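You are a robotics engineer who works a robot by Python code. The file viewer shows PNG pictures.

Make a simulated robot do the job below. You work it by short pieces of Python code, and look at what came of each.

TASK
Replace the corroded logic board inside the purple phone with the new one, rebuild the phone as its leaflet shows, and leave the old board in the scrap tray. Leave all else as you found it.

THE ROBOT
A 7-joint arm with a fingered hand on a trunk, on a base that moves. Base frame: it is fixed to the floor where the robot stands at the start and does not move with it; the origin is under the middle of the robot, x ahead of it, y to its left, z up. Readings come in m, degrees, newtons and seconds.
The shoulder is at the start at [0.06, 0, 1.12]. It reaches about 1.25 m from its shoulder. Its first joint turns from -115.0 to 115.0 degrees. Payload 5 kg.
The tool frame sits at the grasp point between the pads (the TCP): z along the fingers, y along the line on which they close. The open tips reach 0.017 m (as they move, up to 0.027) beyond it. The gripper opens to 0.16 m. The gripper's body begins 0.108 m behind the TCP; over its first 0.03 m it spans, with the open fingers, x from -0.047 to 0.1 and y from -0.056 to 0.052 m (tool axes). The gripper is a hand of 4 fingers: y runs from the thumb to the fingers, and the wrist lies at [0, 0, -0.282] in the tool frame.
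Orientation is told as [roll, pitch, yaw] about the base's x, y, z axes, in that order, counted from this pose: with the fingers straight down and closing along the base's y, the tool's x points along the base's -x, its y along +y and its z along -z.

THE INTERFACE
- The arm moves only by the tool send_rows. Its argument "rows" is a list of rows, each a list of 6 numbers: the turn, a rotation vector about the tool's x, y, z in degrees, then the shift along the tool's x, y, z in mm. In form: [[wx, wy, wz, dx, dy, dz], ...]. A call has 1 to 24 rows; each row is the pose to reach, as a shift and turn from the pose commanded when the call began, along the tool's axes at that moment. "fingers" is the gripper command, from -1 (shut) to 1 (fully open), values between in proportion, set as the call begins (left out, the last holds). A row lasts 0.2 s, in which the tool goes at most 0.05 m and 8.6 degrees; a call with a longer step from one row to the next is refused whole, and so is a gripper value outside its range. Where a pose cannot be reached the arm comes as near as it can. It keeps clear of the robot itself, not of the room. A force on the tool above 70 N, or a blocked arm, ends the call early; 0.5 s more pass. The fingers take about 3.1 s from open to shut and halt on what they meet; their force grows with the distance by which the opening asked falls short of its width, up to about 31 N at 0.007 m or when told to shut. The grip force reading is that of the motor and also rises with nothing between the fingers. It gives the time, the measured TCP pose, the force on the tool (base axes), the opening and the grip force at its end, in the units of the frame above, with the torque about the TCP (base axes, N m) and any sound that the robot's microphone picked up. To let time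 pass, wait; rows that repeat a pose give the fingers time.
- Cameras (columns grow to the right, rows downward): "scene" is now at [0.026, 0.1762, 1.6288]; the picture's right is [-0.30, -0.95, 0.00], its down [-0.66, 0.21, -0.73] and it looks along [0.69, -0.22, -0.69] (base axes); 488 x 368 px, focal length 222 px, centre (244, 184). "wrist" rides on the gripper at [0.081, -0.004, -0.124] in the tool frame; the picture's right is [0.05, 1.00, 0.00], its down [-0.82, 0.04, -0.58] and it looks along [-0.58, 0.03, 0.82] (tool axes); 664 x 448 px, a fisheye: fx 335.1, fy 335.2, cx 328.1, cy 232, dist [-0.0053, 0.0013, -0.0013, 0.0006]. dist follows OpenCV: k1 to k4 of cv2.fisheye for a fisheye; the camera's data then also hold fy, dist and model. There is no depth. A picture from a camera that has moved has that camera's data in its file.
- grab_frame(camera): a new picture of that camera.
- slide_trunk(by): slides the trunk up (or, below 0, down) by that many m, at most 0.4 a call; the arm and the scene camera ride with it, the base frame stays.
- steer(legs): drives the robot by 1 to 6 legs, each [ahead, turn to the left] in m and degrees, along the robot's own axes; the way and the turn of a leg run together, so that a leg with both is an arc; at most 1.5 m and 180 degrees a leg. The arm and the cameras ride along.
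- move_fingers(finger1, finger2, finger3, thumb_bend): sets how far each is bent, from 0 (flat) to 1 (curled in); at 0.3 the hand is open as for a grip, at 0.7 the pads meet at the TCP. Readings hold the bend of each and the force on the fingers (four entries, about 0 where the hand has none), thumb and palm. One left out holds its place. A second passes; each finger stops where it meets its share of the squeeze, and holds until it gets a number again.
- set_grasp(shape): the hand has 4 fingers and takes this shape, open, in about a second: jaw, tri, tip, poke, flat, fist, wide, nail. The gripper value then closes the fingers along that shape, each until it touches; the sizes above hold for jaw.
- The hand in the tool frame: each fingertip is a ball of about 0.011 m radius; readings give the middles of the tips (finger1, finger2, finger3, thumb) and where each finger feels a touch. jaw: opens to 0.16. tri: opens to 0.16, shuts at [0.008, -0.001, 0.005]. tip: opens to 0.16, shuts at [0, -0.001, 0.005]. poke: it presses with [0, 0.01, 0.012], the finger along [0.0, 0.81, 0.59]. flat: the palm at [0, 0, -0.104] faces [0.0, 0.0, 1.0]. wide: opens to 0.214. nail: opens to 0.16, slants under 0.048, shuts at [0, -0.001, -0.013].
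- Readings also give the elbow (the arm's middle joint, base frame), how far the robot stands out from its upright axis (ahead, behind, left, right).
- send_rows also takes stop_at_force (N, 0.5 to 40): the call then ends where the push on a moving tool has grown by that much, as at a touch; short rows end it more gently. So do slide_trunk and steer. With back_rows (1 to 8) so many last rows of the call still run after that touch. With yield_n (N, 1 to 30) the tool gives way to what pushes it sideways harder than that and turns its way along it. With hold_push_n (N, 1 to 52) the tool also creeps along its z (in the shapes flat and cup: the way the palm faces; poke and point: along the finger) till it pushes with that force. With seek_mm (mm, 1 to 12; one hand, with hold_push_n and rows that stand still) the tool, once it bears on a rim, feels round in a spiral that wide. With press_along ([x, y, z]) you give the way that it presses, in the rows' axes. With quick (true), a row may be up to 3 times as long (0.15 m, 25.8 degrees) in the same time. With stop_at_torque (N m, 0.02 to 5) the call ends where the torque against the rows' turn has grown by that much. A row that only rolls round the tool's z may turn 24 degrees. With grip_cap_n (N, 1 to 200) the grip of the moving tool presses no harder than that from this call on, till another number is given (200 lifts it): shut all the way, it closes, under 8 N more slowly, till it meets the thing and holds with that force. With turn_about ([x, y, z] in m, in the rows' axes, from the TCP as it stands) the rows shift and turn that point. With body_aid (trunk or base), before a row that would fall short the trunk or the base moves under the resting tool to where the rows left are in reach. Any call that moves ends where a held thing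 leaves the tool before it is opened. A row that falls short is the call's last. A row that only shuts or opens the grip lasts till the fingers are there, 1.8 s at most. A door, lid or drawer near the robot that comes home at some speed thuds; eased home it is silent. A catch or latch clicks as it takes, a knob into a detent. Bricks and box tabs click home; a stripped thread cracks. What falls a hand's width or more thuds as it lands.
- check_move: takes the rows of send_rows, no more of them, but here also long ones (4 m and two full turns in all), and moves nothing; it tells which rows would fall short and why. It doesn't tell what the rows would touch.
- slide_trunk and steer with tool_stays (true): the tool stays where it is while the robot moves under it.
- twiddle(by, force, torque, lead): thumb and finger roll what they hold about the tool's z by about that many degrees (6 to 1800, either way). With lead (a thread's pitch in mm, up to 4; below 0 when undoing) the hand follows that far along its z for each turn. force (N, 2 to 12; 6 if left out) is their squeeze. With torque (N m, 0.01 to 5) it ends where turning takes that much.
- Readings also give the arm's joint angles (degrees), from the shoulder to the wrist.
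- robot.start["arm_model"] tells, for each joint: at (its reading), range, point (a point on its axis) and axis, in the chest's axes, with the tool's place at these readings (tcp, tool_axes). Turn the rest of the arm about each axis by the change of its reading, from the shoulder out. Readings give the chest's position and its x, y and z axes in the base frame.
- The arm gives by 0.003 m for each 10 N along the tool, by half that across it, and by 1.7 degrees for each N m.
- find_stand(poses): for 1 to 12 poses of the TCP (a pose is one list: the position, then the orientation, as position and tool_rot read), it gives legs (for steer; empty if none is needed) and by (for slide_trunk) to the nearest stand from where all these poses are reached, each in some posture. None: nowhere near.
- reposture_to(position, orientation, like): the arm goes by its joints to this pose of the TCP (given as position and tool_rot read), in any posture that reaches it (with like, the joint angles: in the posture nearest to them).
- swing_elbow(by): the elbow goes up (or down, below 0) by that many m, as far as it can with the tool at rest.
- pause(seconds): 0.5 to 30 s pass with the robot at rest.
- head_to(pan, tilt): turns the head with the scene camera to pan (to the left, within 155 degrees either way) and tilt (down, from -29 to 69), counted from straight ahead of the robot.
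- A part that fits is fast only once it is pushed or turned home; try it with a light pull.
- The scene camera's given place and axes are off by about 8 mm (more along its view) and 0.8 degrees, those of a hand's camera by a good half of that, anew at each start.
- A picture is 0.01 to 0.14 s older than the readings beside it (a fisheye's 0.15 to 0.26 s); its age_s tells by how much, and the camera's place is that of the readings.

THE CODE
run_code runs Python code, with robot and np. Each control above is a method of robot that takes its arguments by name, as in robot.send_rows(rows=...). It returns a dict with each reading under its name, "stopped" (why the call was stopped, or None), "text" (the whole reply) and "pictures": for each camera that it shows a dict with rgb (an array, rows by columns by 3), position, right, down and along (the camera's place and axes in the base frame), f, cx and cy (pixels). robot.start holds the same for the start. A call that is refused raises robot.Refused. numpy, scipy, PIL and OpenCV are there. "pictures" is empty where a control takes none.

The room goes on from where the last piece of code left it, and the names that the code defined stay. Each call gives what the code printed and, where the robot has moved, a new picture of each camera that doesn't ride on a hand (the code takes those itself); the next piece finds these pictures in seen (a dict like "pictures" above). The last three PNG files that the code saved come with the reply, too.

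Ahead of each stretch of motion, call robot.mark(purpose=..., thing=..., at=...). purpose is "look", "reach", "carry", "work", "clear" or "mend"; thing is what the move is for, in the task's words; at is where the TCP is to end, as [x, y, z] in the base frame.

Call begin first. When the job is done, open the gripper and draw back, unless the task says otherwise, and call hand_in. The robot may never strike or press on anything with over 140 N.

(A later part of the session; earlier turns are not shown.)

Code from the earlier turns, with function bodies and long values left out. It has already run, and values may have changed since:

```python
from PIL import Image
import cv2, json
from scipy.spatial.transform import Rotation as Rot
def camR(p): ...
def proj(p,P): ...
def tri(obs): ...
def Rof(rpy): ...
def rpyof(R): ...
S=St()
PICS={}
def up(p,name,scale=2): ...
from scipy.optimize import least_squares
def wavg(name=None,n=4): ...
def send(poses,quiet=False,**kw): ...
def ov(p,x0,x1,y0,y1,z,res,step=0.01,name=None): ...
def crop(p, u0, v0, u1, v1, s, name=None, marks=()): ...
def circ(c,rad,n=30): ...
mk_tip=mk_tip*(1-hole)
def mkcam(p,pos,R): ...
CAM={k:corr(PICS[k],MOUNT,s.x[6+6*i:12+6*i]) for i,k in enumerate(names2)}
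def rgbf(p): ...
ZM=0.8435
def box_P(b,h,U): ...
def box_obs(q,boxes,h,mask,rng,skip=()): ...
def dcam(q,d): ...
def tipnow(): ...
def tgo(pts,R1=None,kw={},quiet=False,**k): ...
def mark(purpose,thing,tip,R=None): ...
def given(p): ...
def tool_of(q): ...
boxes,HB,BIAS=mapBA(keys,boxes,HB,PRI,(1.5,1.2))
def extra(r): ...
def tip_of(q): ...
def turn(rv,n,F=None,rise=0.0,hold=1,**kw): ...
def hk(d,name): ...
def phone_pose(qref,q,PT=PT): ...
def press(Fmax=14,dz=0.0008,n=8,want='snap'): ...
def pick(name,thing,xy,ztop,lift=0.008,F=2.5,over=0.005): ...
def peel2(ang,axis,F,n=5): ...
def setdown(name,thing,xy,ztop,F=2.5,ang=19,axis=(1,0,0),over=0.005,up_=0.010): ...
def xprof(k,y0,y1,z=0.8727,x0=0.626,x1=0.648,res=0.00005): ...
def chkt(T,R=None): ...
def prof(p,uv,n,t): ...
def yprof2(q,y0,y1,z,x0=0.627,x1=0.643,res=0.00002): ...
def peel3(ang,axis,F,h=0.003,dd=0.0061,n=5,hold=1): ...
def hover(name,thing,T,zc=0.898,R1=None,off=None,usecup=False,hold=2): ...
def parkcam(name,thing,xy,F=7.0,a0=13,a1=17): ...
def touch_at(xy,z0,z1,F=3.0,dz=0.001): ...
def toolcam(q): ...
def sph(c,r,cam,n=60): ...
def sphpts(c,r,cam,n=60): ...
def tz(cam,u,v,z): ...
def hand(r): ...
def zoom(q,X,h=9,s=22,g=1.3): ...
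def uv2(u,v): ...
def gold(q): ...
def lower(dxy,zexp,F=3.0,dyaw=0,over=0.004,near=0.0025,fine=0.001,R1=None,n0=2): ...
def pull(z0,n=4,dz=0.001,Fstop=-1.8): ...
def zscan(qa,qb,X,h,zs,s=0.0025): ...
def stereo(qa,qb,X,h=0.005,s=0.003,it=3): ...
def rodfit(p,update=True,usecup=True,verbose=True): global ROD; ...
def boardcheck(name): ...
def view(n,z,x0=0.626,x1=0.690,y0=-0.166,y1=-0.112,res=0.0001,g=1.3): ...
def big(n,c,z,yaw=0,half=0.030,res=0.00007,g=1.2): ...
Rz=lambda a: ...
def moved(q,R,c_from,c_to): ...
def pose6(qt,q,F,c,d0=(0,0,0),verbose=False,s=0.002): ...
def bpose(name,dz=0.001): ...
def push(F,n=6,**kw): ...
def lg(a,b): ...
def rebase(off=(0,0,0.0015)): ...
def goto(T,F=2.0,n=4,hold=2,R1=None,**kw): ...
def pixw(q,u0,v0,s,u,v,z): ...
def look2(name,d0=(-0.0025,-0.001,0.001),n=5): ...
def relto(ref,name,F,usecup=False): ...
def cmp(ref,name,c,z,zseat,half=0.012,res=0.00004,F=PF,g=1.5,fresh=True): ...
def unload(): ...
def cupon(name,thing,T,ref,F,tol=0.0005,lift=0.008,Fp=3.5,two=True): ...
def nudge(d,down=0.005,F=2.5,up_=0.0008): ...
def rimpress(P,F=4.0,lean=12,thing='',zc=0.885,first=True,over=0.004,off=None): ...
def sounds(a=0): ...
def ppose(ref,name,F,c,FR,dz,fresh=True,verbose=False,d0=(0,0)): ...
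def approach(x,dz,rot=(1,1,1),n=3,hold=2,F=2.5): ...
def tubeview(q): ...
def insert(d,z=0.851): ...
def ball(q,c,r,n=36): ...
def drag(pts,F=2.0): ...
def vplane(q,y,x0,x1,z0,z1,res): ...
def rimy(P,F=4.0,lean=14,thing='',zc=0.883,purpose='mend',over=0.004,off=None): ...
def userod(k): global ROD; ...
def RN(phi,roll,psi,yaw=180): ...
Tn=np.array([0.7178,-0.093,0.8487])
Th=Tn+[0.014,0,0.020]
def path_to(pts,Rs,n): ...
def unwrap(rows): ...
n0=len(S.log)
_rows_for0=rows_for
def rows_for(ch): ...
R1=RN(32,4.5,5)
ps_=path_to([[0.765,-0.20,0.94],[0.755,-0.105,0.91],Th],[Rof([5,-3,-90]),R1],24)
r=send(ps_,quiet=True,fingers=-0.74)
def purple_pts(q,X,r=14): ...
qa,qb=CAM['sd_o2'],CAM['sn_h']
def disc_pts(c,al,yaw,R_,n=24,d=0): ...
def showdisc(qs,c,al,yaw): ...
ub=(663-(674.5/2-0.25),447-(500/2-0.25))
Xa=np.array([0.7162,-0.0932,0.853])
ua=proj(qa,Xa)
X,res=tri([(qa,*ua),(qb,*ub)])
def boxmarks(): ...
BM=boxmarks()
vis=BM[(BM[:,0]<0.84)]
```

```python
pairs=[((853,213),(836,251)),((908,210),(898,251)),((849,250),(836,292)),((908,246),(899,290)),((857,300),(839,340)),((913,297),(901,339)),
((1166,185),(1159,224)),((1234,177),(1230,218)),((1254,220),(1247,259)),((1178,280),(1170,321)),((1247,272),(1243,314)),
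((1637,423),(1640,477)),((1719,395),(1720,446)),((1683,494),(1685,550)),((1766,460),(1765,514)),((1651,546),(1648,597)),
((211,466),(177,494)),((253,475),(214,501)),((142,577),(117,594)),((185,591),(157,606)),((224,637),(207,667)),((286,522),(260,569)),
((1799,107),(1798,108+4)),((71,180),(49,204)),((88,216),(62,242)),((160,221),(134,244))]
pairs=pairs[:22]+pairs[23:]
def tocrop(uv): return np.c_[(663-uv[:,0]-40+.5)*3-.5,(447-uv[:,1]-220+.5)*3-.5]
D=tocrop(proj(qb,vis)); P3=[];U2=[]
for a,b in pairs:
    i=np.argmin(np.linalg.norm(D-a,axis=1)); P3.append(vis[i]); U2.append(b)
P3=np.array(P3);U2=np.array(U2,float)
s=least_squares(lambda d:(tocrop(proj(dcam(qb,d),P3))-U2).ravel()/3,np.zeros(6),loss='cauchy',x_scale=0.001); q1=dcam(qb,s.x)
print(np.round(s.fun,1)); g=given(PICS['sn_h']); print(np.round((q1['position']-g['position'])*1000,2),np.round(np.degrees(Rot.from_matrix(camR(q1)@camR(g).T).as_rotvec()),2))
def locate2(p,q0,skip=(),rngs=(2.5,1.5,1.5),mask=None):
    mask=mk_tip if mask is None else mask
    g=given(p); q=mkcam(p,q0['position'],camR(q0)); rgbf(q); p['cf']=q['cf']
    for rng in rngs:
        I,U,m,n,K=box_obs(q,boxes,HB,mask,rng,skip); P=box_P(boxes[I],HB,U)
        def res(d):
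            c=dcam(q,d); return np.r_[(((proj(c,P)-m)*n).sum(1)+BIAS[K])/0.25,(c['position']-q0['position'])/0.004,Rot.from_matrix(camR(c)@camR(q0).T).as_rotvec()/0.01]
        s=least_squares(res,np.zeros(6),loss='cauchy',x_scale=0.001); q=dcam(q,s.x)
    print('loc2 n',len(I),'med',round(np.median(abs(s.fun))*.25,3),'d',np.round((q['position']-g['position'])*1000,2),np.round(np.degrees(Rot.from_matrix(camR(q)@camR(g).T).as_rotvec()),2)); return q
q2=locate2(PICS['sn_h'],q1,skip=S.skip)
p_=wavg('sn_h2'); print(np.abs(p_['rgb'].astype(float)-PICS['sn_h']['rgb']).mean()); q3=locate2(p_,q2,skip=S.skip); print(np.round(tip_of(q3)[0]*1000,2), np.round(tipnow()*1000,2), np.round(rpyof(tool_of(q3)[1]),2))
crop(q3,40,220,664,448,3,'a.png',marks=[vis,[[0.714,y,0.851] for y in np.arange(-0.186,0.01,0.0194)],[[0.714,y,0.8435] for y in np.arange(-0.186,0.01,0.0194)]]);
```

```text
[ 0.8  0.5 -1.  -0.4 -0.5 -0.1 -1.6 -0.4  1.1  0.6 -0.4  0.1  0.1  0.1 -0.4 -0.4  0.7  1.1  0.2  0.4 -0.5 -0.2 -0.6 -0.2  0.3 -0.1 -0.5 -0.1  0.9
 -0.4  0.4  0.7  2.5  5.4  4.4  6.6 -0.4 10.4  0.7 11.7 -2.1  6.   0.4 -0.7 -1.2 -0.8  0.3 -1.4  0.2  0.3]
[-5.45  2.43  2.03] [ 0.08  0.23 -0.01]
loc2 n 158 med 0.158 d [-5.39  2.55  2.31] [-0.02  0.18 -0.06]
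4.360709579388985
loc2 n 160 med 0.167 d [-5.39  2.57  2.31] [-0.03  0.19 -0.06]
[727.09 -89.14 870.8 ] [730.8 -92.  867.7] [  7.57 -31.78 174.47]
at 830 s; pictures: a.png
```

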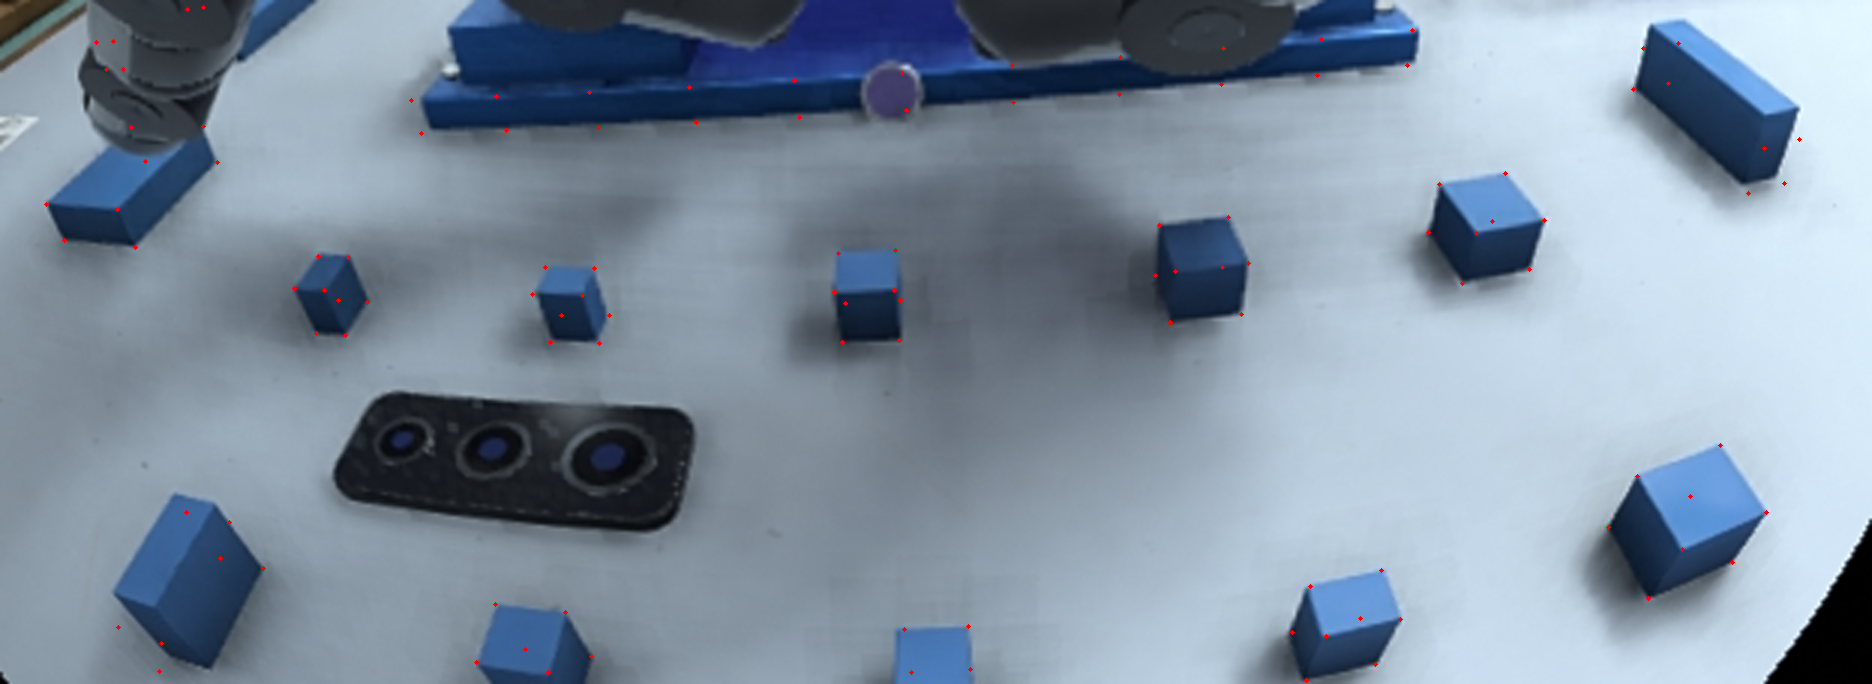

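```python
S.tip=np.array([0.0015,0.0011,-0.0042])
def look3(name,d0=(-0.0054,0.0025,0.0023),n=5):
    p=wavg(name,n); g=given(p); q0=mkcam(p,g['position']+d0,Rot.from_rotvec(np.radians([0,0.18,-0.05])).as_matrix()@camR(g))
    q=CAM[name]=locate2(p,q0,skip=S.skip,rngs=(4,2.5,1.5,1.5))
    t,a=tip_of(q); S.off=t-tipnow(); q['tipw']=t; q['axw']=a; q['tip']=S.tip.copy(); q['cmd']=(S.p.copy(),S.R.copy())
    print(name,'tip',np.round(t*1000,2),'rpy',np.round(rpyof(tool_of(q)[1]),2),'off',np.round(S.off*1000,2)); return q
qb=look3('sn_h')
# centres of the purple face, read off the enlarged crops
uvb=proj(CAM['sn_h2'] if 'sn_h2' in CAM else qb,X)
def fitdisc(qs,x0):
    obs=[]
    for q_ in qs:
        uv=proj(q_,x0[:3]); r=16; u0,v0=int(uv[0])-r,int(uv[1])-r; s=8
        im=cv2.resize(q_['rgb'][v0:v0+2*r,u0:u0+2*r],None,fx=s,fy=s,interpolation=cv2.INTER_CUBIC).astype(float)
        m=((im[...,2]-im[...,1])>28)&((im[...,0]-im[...,1])>-4)&(im[...,2]<175)
        n_,lab,st,ce=cv2.connectedComponentsWithStats(m.astype(np.uint8)); i=1+np.argmax(st[1:,4]); ys,xs=np.nonzero(lab==i)
        P=np.c_[u0+(xs+.5)/s-.5,v0+(ys+.5)/s-.5]; obs.append((P.mean(0),np.cov(P.T))); print(P.mean(0),np.sqrt(np.linalg.eigvalsh(np.cov(P.T)))*2)
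    return obs
obs=fitdisc([qa,qb],np.array([0.717,-0.0915,0.849]))
X,res=tri([(qa,*obs[0][0]),(qb,*obs[1][0])]); print(np.round(X*1000,2),res)
showdisc([qa,qb],X,np.radians(62),0)
```

```text
loc2 n 158 med 0.164 d [-5.38  2.56  2.31] [-0.02  0.19 -0.06]
sn_h tip [728.33 -90.37 870.13] rpy [  7.57 -31.78 174.47] off [-3.71  2.85  3.09]
[468.776   58.0357] [2.0296 5.7889]
[326.3148 196.7199] [7.9819 8.2756]
[716.93 -91.08 849.05] [9.193038073438885e-05, 9.231961773116053e-05]
at 830 s; pictures: a.png
```

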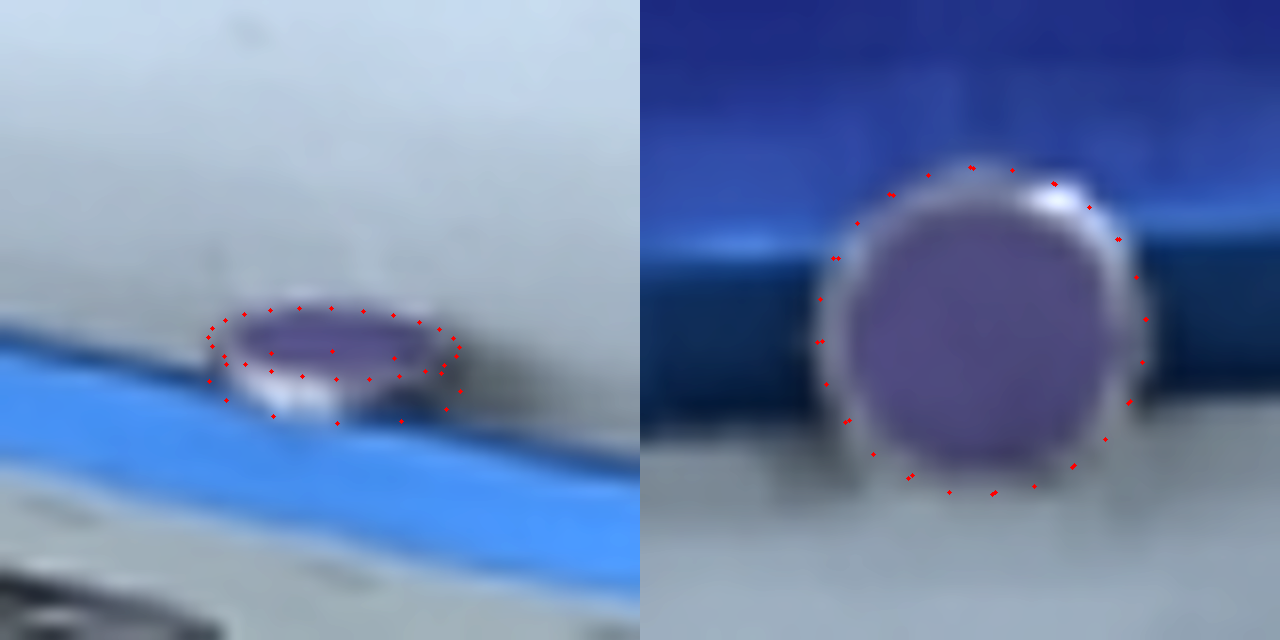

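```python
n0=len(S.log)
Dc=np.array([0.71606,-0.09108,0.84855])
Tn=Dc+S.R@np.array([0.0015,0,0.0003]); print(np.round(Tn*1000,2))
mark('reach','fingerprint sensor disc',Tn)
r=goto(Tn-S.R[:,2]*0.005,F=2.5,n=5,hold=2,fingers=-0.81)
q=look3('sn_h3'); print(np.round(S.R.T@(Tn-q['tipw'])*1000,2), extra(r))
crop(q,270,170,410,290,7,'a.png',marks=[q['tipw'],[q['tipw']+S.R[:,2]*0.005]]); sounds(n0)
```

```text
[717.17 -91.23 847.51]
pos [0.722, -0.0906, 0.8465] F [0.5, -0.7, 0.3] w 0.0147 grip 0.1 ff [0.0, 0.0, 0.0, 0.1, 0.0, 0.0] tips [0.0007, 0.017, -0.0117] [-0.0003, -0.0198, -0.0141] [] None
loc2 n 161 med 0.132 d [-5.6   1.92  1.53] [0.11 0.14 0.02]
sn_h3 tip [719.21 -90.83 852.72] rpy [  7.45 -31.83 174.11] off [-4.31  2.87  4.08]
[ 1.03 -0.11  5.51] []
at 832 s; pictures: scene, a.png
```

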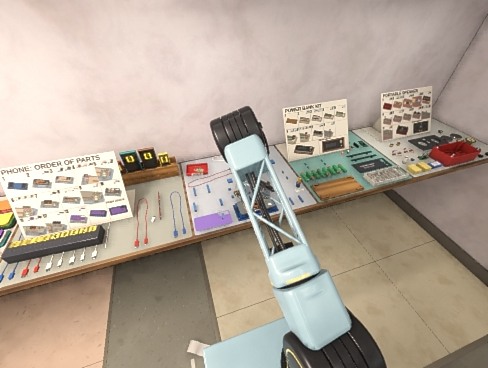

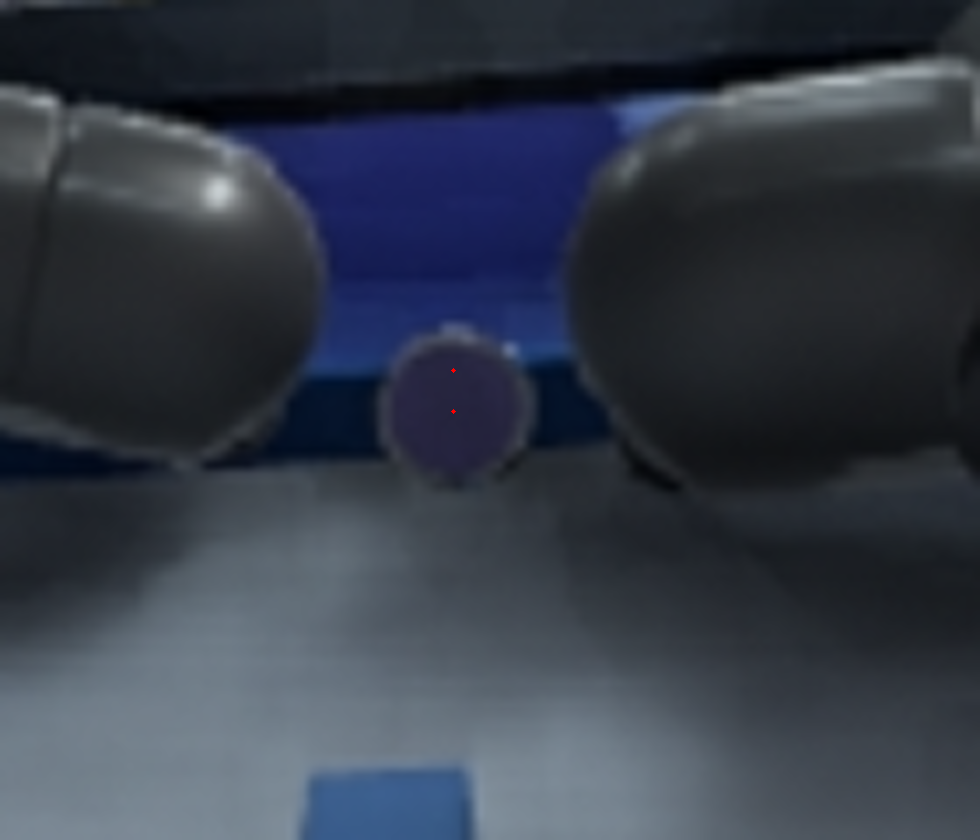

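```python
n0=len(S.log)
r=goto(Tn,F=1.8,n=6,hold=2)
q=look3('sn_c'); print(np.round(S.R.T@(Tn-q['tipw'])*1000,2), extra(r))
crop(q,270,170,410,290,7,'a.png',marks=[q['tipw']]); sounds(n0)
```

```text
pos [0.7208, -0.0926, 0.8427] F [1.3, -0.4, 1.0] w 0.0151 grip 0.0 ff [0.1, 0.0, 0.0, 0.0, 0.5, 0.0] tips [0.0007, 0.017, -0.0117] [-0.0003, -0.0198, -0.0141] ['touch: [-, -, -, [0.0081, -0.0218, -0.0035]]'] stopped in row 5: the force on the tool changed by as much as was asked; the commanded pose now lies on the row's line, as far along as the tool got
loc2 n 157 med 0.165 d [-6.37  1.38  2.17] [0.09 0.16 0.07]
sn_c tip [718.41 -90.85 850.04] rpy [  7.44 -31.77 174.11] off [-3.08  3.25  4.45]
[0.3  0.13 2.82] ["stopped in row 5: the force on the tool changed by as much as was asked; the commanded pose now lies on the row's line, as far along as the tool got"]
at 834 s; pictures: scene, a.png
```

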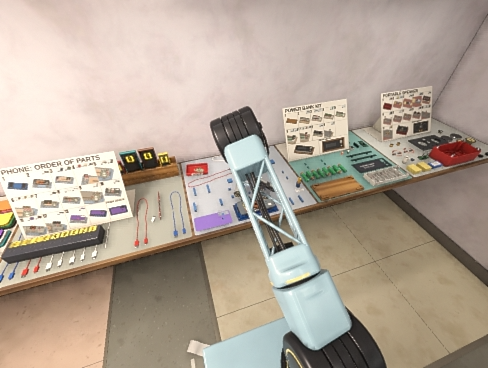

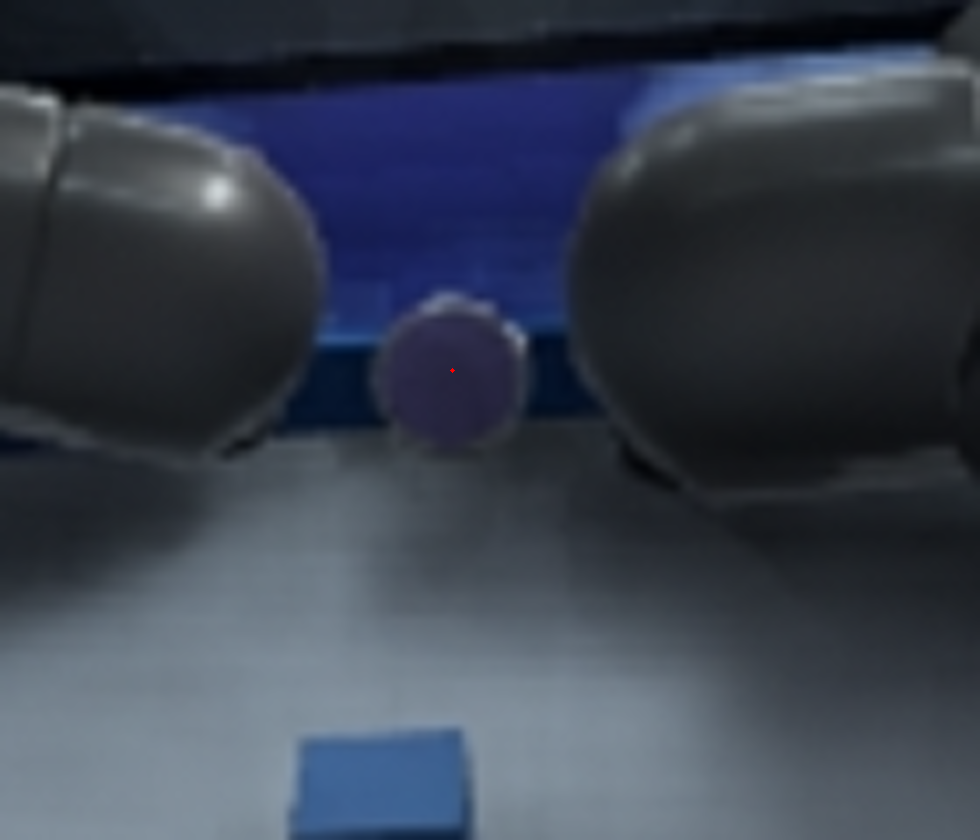

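```python
n0=len(S.log)
R2=RN(33,0,11)
Xc=np.array([0.7163,-0.0911,0.8501])      # where the nails' line meets the disc
T2=Xc-R2[:,0]*0.002; print(np.round(T2*1000,2))
for nm,p_ in dict(f1=(0.03,0.124,-0.0137),f2=(0,0.017,-0.0117),f2j=(0,0.042,-0.022),th=(0,-0.0198,-0.0141),thc=(0.0081,-0.0218,-0.0035)).items():
    print(nm,np.round((T2+R2@(np.array(p_)+[0,0.001,0.0034]))*1000,1))
mark('mend','fingerprint sensor disc',T2,R2)
r=goto(T2-R2[:,2]*0.0022,F=2.5,n=4,hold=1,R1=R2)
q=look3('sn_c2'); print(np.round(S.R.T@(T2-q['tipw'])*1000,2), extra(r))
crop(q,270,170,410,290,7,'a.png',marks=[q['tipw']]); sounds(n0)
```

```text
[714.65 -90.72 851.17]
f1 [ 725.  -219.1  856.8]
f2 [ 716.3 -108.4  860. ]
f2j [ 717.9 -132.9  871.2]
th [723.5 -72.3 858.2]
thc [724.7 -71.8 844.8]
pos [0.7197, -0.0911, 0.8474] F [2.8, -0.1, -0.5] w 0.0147 grip 0.1 ff [0.0, 2.5, 0.0, 0.0, 0.0, 0.0] tips [0.0003, 0.0183, -0.0118] [0.0001, -0.0209, -0.0132] ['touch: [-, [-0.0067, 0.0455, -0.0099], -, -]'] stopped in row 4: the force on the tool changed by as much as was asked; the commanded pose now lies on the row's line, as far along as the tool got
loc2 n 186 med 0.167 d [-4.76  1.76  2.31] [ 0.19  0.23 -0.02]
sn_c2 tip [716.79 -90.84 853.09] rpy [  7.16 -32.47 167.83] off [-2.14  3.13  2.86]
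[-0.75  0.03  2.78] ["stopped in row 4: the force on the tool changed by as much as was asked; the commanded pose now lies on the row's line, as far along as the tool got"]
at 835 s; pictures: scene, a.png
```

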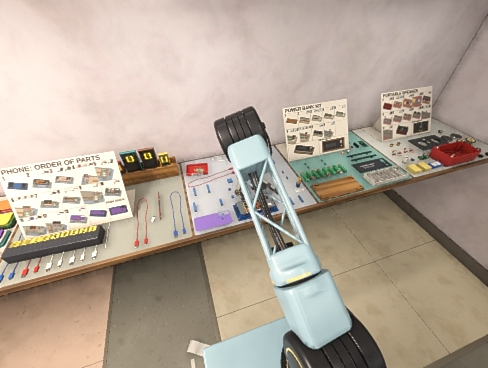

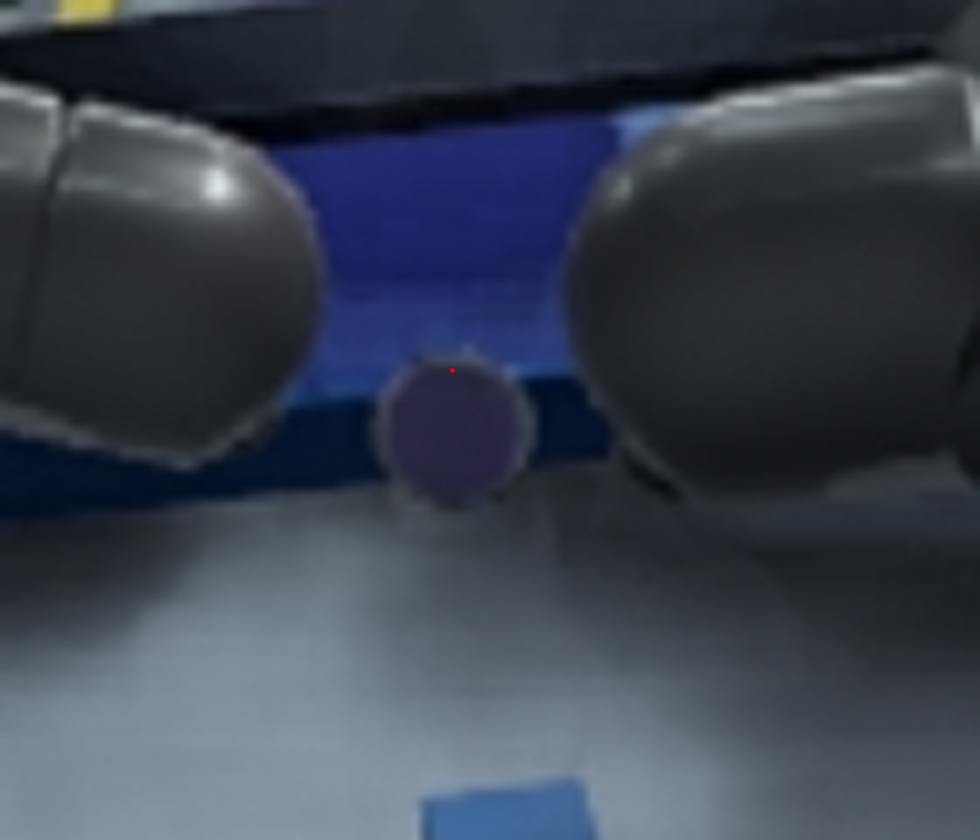

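```python
n0=len(S.log)
R3=RN(10,2.5,0); T3=np.array([0.7192,-0.1045,0.8545])
mark('mend','fingerprint sensor disc',T3,R3)
t0=tipnow(); S.off=np.array([-0.0025,0.003,0.0033])
r=tgo([t0+[0.004,0,0.005],T3+[0.001,0.001,0.005]-S.off],R3,v=0.006,rad=0.004,quiet=True,hold=2,w=5.0,Rspan=(0.2,1),vstart=0.003,vend=0.003,kw=dict(stop_at_force=4)); hand(r)
q=look3('sn_h4',d0=(-0.004,0.002,0.0015)); print(np.round((T3-q['tipw'])*1000,2), extra(r))
crop(q,250,170,430,310,6,'a.png',marks=[q['tipw'],disc_pts(X,np.radians(60),0,0.0054)]); sounds(n0)
```

```text
pos [0.7234, -0.1056, 0.8506] F [0.9, -0.9, -0.6] w 0.0154 grip 0.0 ff [0.0, 0.0, 0.0, 0.1, 0.0, 0.0] tips [-0.0005, 0.0193, -0.0111] [0.0001, -0.0209, -0.0132] [] None
loc2 n 78 med 0.209 d [-7.4   0.99  2.8 ] [ 0.26 -0.57 -0.3 ]
sn_h4 tip [ 718.91 -103.95  858.08] rpy [  2.18  -9.34 179.88] off [-3.79  2.55  1.88]
[ 0.29 -0.55 -3.58] []
at 837 s; pictures: scene, a.png
```

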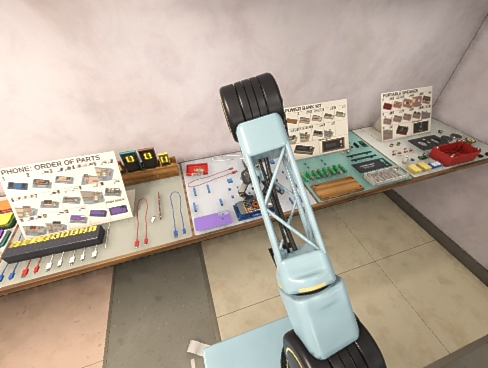

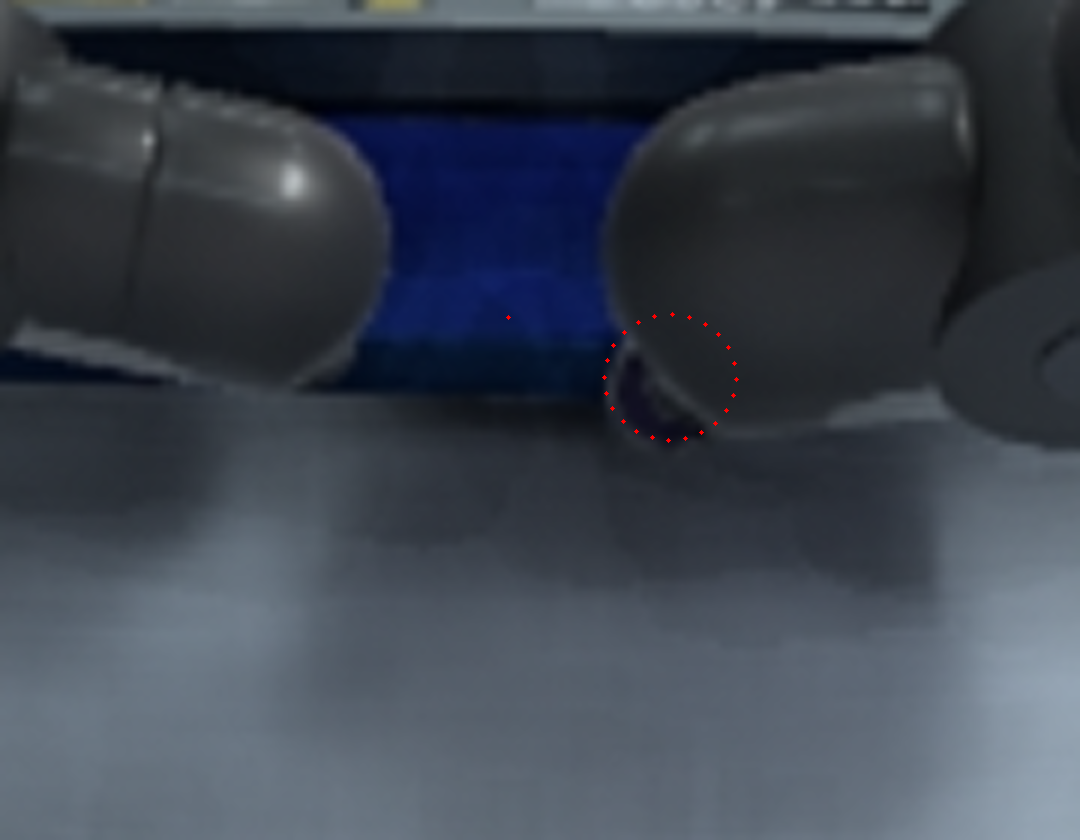

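```python
n0=len(S.log)
for d0 in [(-0.004,0.002,0.0015),(-0.006,0.002,0.0015),(-0.005,0.002,0.003)]:
    q=look3('sn_h4',d0=d0)
r=lower((0.0,-0.002),0.8545,F=2.0,near=0.001,n0=1,over=0.0035,fine=0.0006); hand(r)
q=look3('sn_c3',d0=(-0.006,0.0015,0.002))
crop(q,250,170,430,310,6,'a.png',marks=[q['tipw'],disc_pts(X,np.radians(60),0,0.0054)]); sounds(n0)
```

```text
loc2 n 84 med 0.211 d [-7.26  1.1   2.8 ] [ 0.24 -0.53 -0.29]
sn_h4 tip [ 718.98 -103.91  858.15] rpy [  2.19  -9.38 179.89] off [-3.72  2.59  1.95]
loc2 n 115 med 0.204 d [-7.47  1.31  2.54] [ 0.28 -0.24  0.07]
sn_h4 tip [ 718.27 -104.29  858.42] rpy [   2.16   -9.67 -179.75] off [-4.43  2.21  2.22]
loc2 n 115 med 0.214 d [-7.5   1.3   2.57] [ 0.28 -0.26  0.07]
sn_h4 tip [ 718.27 -104.3   858.42] rpy [   2.16   -9.65 -179.75] off [-4.43  2.2   2.22]
lower: stopped in row 9:  of 9 tip [ 722.7 -108.5  849.3] F [-0.6, -0.9, 2.2] 0.1 []
pos [0.7228, -0.1068, 0.8454] F [-0.6, -0.9, 2.2] w 0.0161 grip 0.1 ff [0.1, 0.0, 0.0, 0.1, 1.5, 0.1] tips [-0.0005, 0.0193, -0.0111] [-0.0003, -0.0204, -0.0143] ['touch: [-, -, -, [-0.007, -0.0108, -0.0019]]'] stopped in row 9: the force on the tool changed by as much as was asked; the commanded pose now lies on the row's line, as far along as the tool got
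loc2 n 114 med 0.214 d [-4.4   1.62  1.91] [0.1  0.3  0.17]
sn_c3 tip [ 719.37 -105.64  851.15] rpy [   2.25  -10.27 -179.74] off [-3.33  2.86  1.83]
at 840 s; pictures: scene, a.png
```

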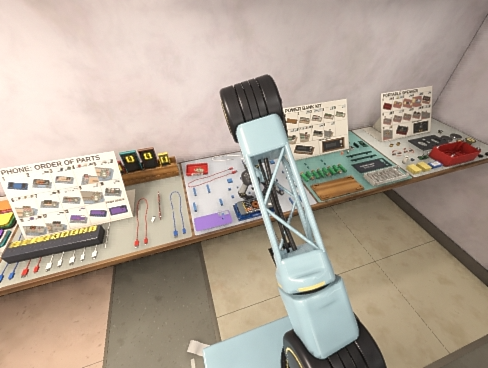

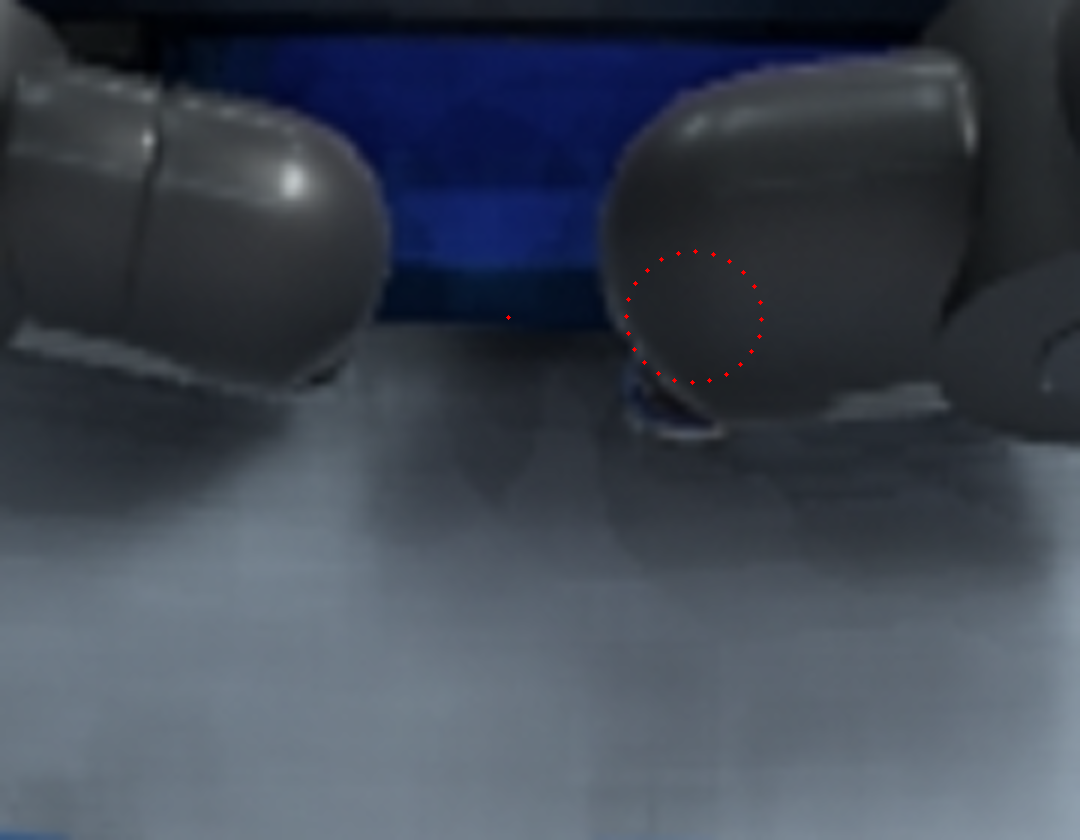

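```python
for z in (0.8445,0.8455):
    print([np.round(pixw(q,250,170,6,u,v,z)*1000,1) for u,v in ((685,437),(627,402),(722,431))])
A=ov(q,0.705,0.74,-0.108,-0.073,0.8455,0.00005,0.005)
Image.fromarray(np.clip(A*2.2,0,255).astype(np.uint8)).save('a.png')
```

```text
[array([725.6, -91.6, 844.5]), array([722. , -96.2, 844.5]), array([724.9, -88.7, 844.5])]
[array([726.4, -91.6, 845.5]), array([722.9, -96.2, 845.5]), array([725.7, -88.7, 845.5])]
at 840 s; pictures: a.png
```

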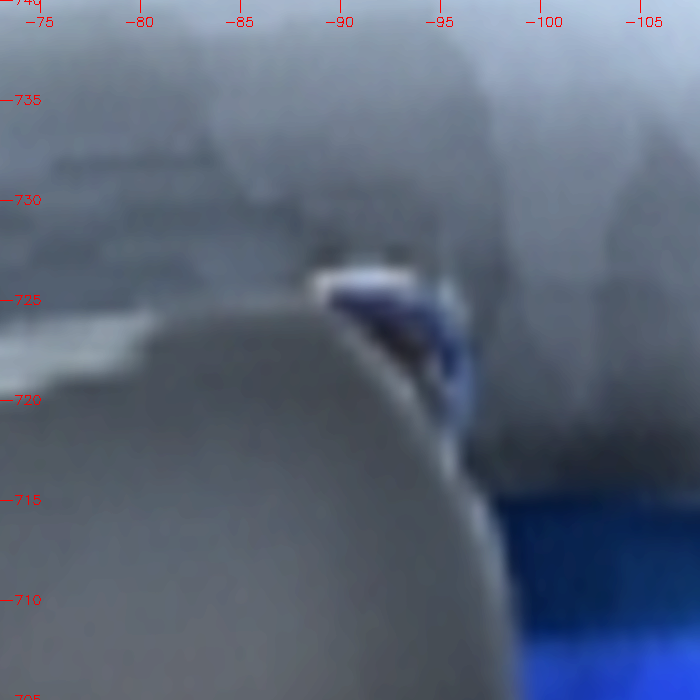

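```python
n0=len(S.log)
R4=RN(0,1.0,0); T4=np.array([0.7275,-0.1055,0.8463])
mark('mend','fingerprint sensor disc',T4+[0.012,0,0],R4)
S.off=np.array([-0.0033,0.0027,0.0018]); t0=tipnow()
r=tgo([t0+[0.002,0,0.0025],T4+[0,0,0.0045]-S.off],R4,v=0.004,rad=0.003,quiet=True,hold=1,w=4.0,vstart=0.003,vend=0.003,kw=dict(stop_at_force=4)); hand(r)
q=look3('sn_h5',d0=(-0.005,0.0015,0.0015))
d=T4-q['tipw']
r=lower(d[:2],T4[2],F=1.8,near=0.001,n0=1,over=0.003,fine=0.0006); hand(r)
q=look3('sn_c4',d0=(-0.005,0.0015,0.0015))
crop(q,250,170,430,310,6,'a.png',marks=[q['tipw'],circ([0.721,-0.0913,0.8455],0.0054,24)]); sounds(n0)
```

```text
pos [0.7319, -0.1075, 0.8441] F [0.1, 0.0, 0.4] w 0.0157 grip 0.0 ff [0.0, 0.0, 0.1, 0.0, 0.0, 0.0] tips [-0.0005, 0.0193, -0.0111] [-0.0003, -0.0204, -0.0143] [] None
loc2 n 76 med 0.143 d [-4.74  1.43 -0.16] [0.12 0.7  0.08]
sn_h5 tip [ 727.68 -106.14  850.4 ] rpy [   0.9    -0.9  -179.87] off [-3.12  2.06  1.4 ]
lower: stopped in row 7:  of 9 tip [ 730.6 -107.6  844.4] F [-0.2, -0.8, 1.0] 0.1 []
pos [0.7309, -0.1056, 0.8402] F [-0.2, -0.8, 1.0] w 0.016 grip 0.1 ff [0.5, 0.0, 0.1, 0.1, 0.4, 0.1] tips [-0.0005, 0.0193, -0.0111] [-0.0003, -0.0204, -0.0143] ['touch: [[0.0276, 0.1298, -0.0078], -, -, [-0.0039, -0.0133, -0.0019]]'] stopped in row 7: the force on the tool changed by as much as was asked; the commanded pose now lies on the row's line, as far along as the tool got
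loc2 n 75 med 0.152 d [-4.59  1.63  2.2 ] [0.21 0.46 0.33]
sn_c4 tip [ 727.84 -105.07  846.42] rpy [   1.01   -0.53 -179.72] off [-2.78  2.5   2.  ]
at 843 s; pictures: scene, a.png
```

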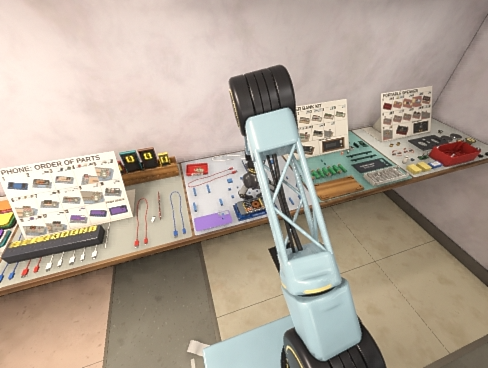

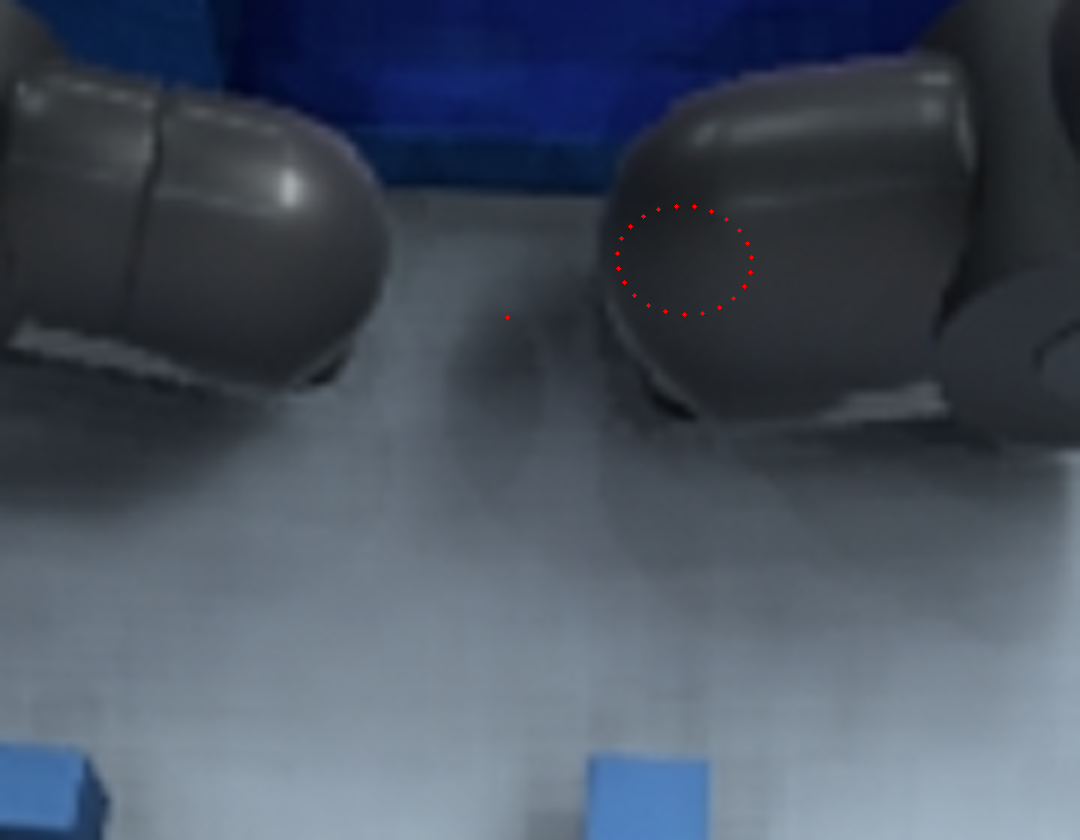

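```python
n0=len(S.log)
R5=RN(0,2.2,0); t0=tipnow(); dn=S.R.T@np.array([0,0,-1.])
mark('work','fingerprint sensor disc',t0+S.off+[0.012,0.003,0],R5)
ps_=[(t0+np.array([dx,dx*0.25,0.0002])-R5@S.tip,R5) for dx in (0.0005,0.002,0.004,0.006,0.008,0.010,0.012,0.012)]
r=send(ps_,quiet=True,hold_push_n=1.5,press_along=[float(a) for a in dn]); S.p[:2]=ps_[-1][0][:2]; hand(r); unload()
t0=tipnow()
r=tgo([t0+[0,0,0.004],t0+[-0.006,0.013,0.005]],RN(0,1.2,0),v=0.006,rad=0.003,quiet=True,hold=2,vstart=0.003,vend=0.003,Rspan=(0.4,1)); hand(r)
q=look3('sn_h6',d0=(-0.005,0.0015,0.0015))
crop(q,250,170,430,310,6,'a.png',marks=[q['tipw'],circ([0.721,-0.0913,0.8455],0.0054,24)])
A=ov(q,0.708,0.748,-0.108,-0.068,0.8455,0.00005,0.005); Image.fromarray(np.clip(A*2.0,0,255).astype(np.uint8)).save('b.png'); sounds(n0)
```

```text
pos [0.7424, -0.1033, 0.8413] F [-1.6, 0.8, 3.0] w 0.016 grip 0.1 ff [0.1, 0.0, 0.0, 0.0, 2.8, 0.0] tips [-0.0005, 0.0193, -0.0111] [-0.0003, -0.0204, -0.0143] ['touch: [-, -, -, [-0.0068, -0.0107, -0.0016]]'] None
pos [0.7374, -0.0907, 0.8434] F [-0.5, -0.1, -0.1] w 0.0157 grip 0.1 ff [0.0, 0.0, 0.1, 0.1, 0.0, 0.0] tips [-0.0005, 0.0193, -0.0111] [-0.0001, -0.0207, -0.0135] [] None
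loc2 n 113 med 0.21 d [-4.74  2.58  0.55] [0.05 0.16 0.23]
sn_h6 tip [733.46 -89.6  850.12] rpy [   1.03   -0.24 -179.85] off [-3.16  1.96  0.57]
at 846 s; pictures: scene, a.png, b.png
```

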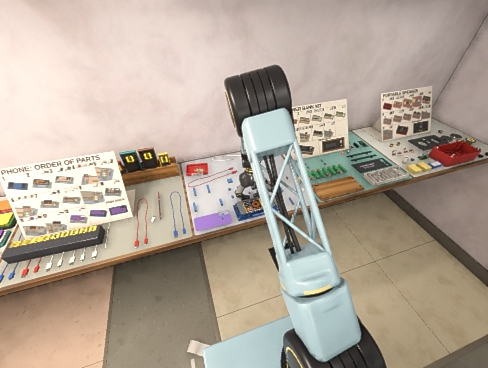

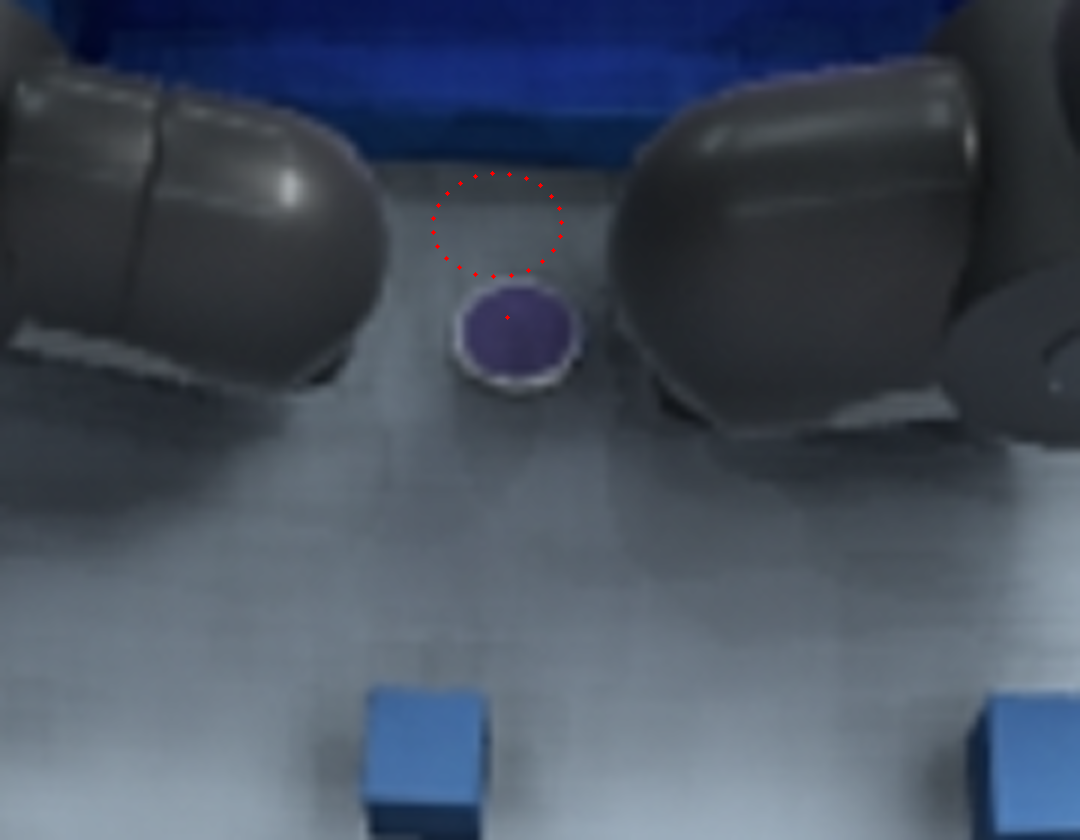

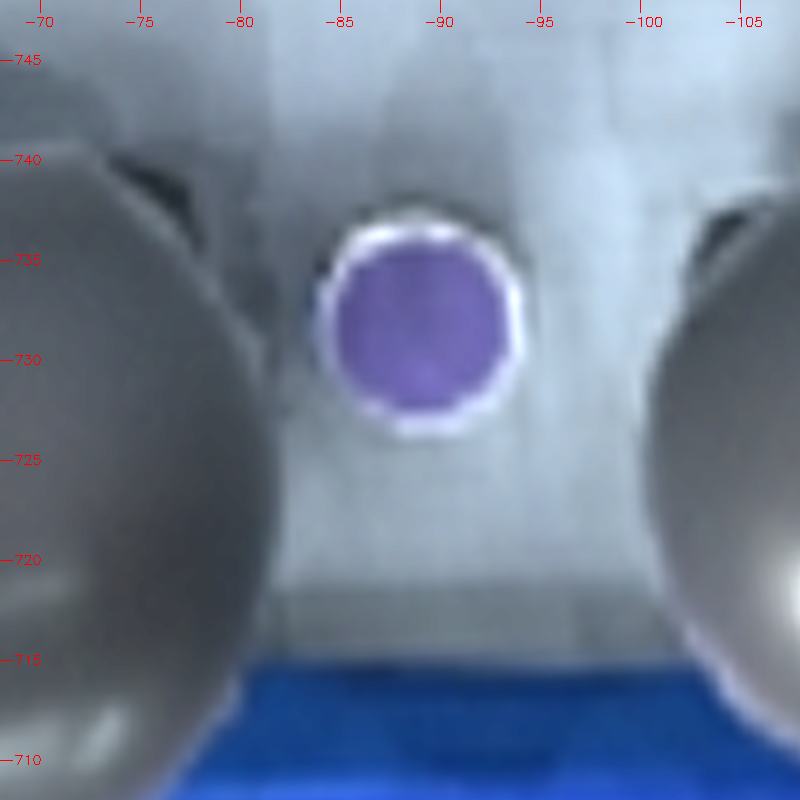

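```python
n0=len(S.log)
Tp=np.array([0.7316,-0.0888,0.8443]); R6=RN(0,0.6,0)
mark('reach','fingerprint sensor disc',Tp,R6)
d=Tp-q['tipw']
r=goto(Tp+[0,0,0.002],F=2.0,n=3,hold=1,R1=R6,fingers=-0.86)
q=look3('sn_h7',d0=(-0.005,0.002,0.001)); d=Tp-q['tipw']; print(np.round(d*1000,2)); d=np.where(np.abs(d)>0.0005,d,0)
r=lower(d[:2],Tp[2],F=2.0,near=0.001,n0=1,over=0.003,fine=0.0007); hand(r)
q=look3('sn_c5',d0=(-0.005,0.002,0.0015))
crop(q,270,190,410,290,7,'a.png',marks=[q['tipw']]); sounds(n0)
```

```text
pos [0.735, -0.0908, 0.8394] F [0.1, 0.2, 0.0] w 0.01 grip 0.1 ff [0.0, 0.0, 0.0, 0.0, 0.0, 0.1] tips [0.0002, 0.0155, -0.0125] [0.0004, -0.0184, -0.0144] [] None
loc2 n 97 med 0.188 d [-4.2   2.39  3.2 ] [0.09 0.05 0.13]
sn_h7 tip [731.21 -88.92 847.17] rpy [   0.44    0.2  -179.93] off [-3.55  1.84  1.44]
[ 0.39  0.12 -2.87]
lower: stopped in row 3:  of 7 tip [734.8 -90.8 842.7] F [0.4, 0.3, 0.8] 0.0 []
pos [0.7347, -0.09, 0.8385] F [0.4, 0.3, 0.8] w 0.0099 grip 0.0 ff [0.0, 0.2, 0.0, 0.1, 0.8, 0.1] tips [0.0002, 0.0155, -0.0125] [0.0004, -0.0184, -0.0144] ['touch: [-, -, -, [0.0, -0.0182, -0.001]]'] stopped in row 3: the force on the tool changed by as much as was asked; the commanded pose now lies on the row's line, as far along as the tool got
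loc2 n 106 med 0.229 d [-5.8   1.49  1.5 ] [0.06 0.02 0.12]
sn_c5 tip [731.37 -89.24 844.71] rpy [   0.4     0.17 -179.94] off [-3.39  1.52  2.  ]
at 848 s; pictures: scene, a.png
```

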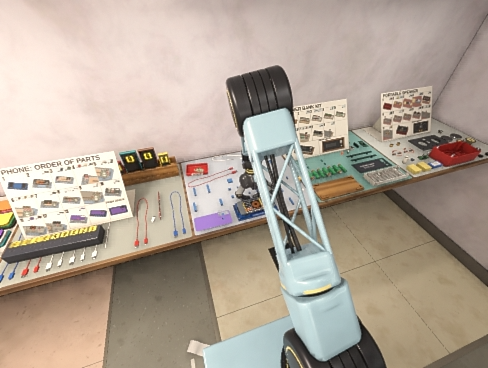

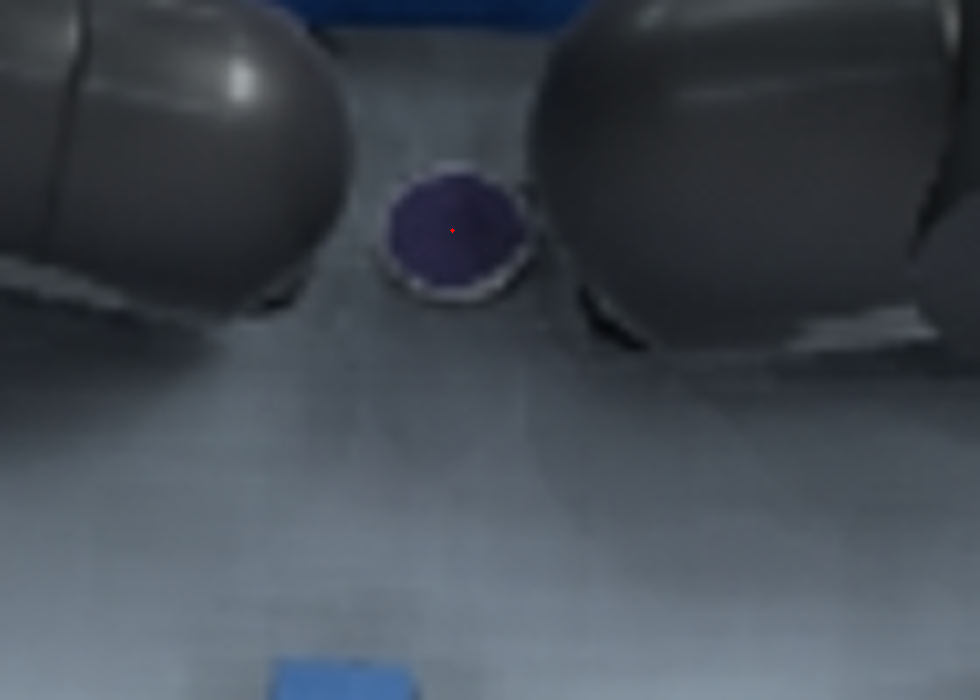

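```python
n0=len(S.log)
mark('work','fingerprint sensor disc',q['tipw']+[0,0,0.006])
p0=S.p.copy()
r=send([(S.p.copy(),S.R)]*3,quiet=True,fingers=-0.97,grip_cap_n=5,hold_push_n=2.5); S.p[:2]=p0[:2]; hand(r); print(r['fingertips'],extra(r))
q=look3('sn_g',d0=(-0.005,0.002,0.0015))
crop(q,270,190,410,290,7,'a.png',marks=[q['tipw']]); sounds(n0)
```

```text
pos [0.7361, -0.0903, 0.8398] F [0.2, -2.6, 6.1] w 0.0035 grip 4.9 ff [2.7, 4.3, 3.1, 0.0, 4.3, 0.0] tips [-0.0001, 0.0113, -0.0125] [0.0002, -0.0153, -0.0147] ['touch: [[0.03, 0.113, 0.0029], [-0.0012, 0.0052, -0.0021], [-0.0291, 0.1134, 0.0021], [0.0004, -0.0063, -0.002]]'] None
[[0.03, 0.1129, -0.0057], [-0.0001, 0.0113, -0.0125], [-0.0298, 0.115, -0.0062], [0.0002, -0.0153, -0.0147]] []
loc2 n 123 med 0.144 d [-4.51  0.42  0.54] [0.4  0.   0.23]
sn_g tip [731.73 -90.58 845.45] rpy [   0.98    0.21 -179.94] off [-3.03  0.18  1.44]
at 850 s; pictures: scene, a.png
```

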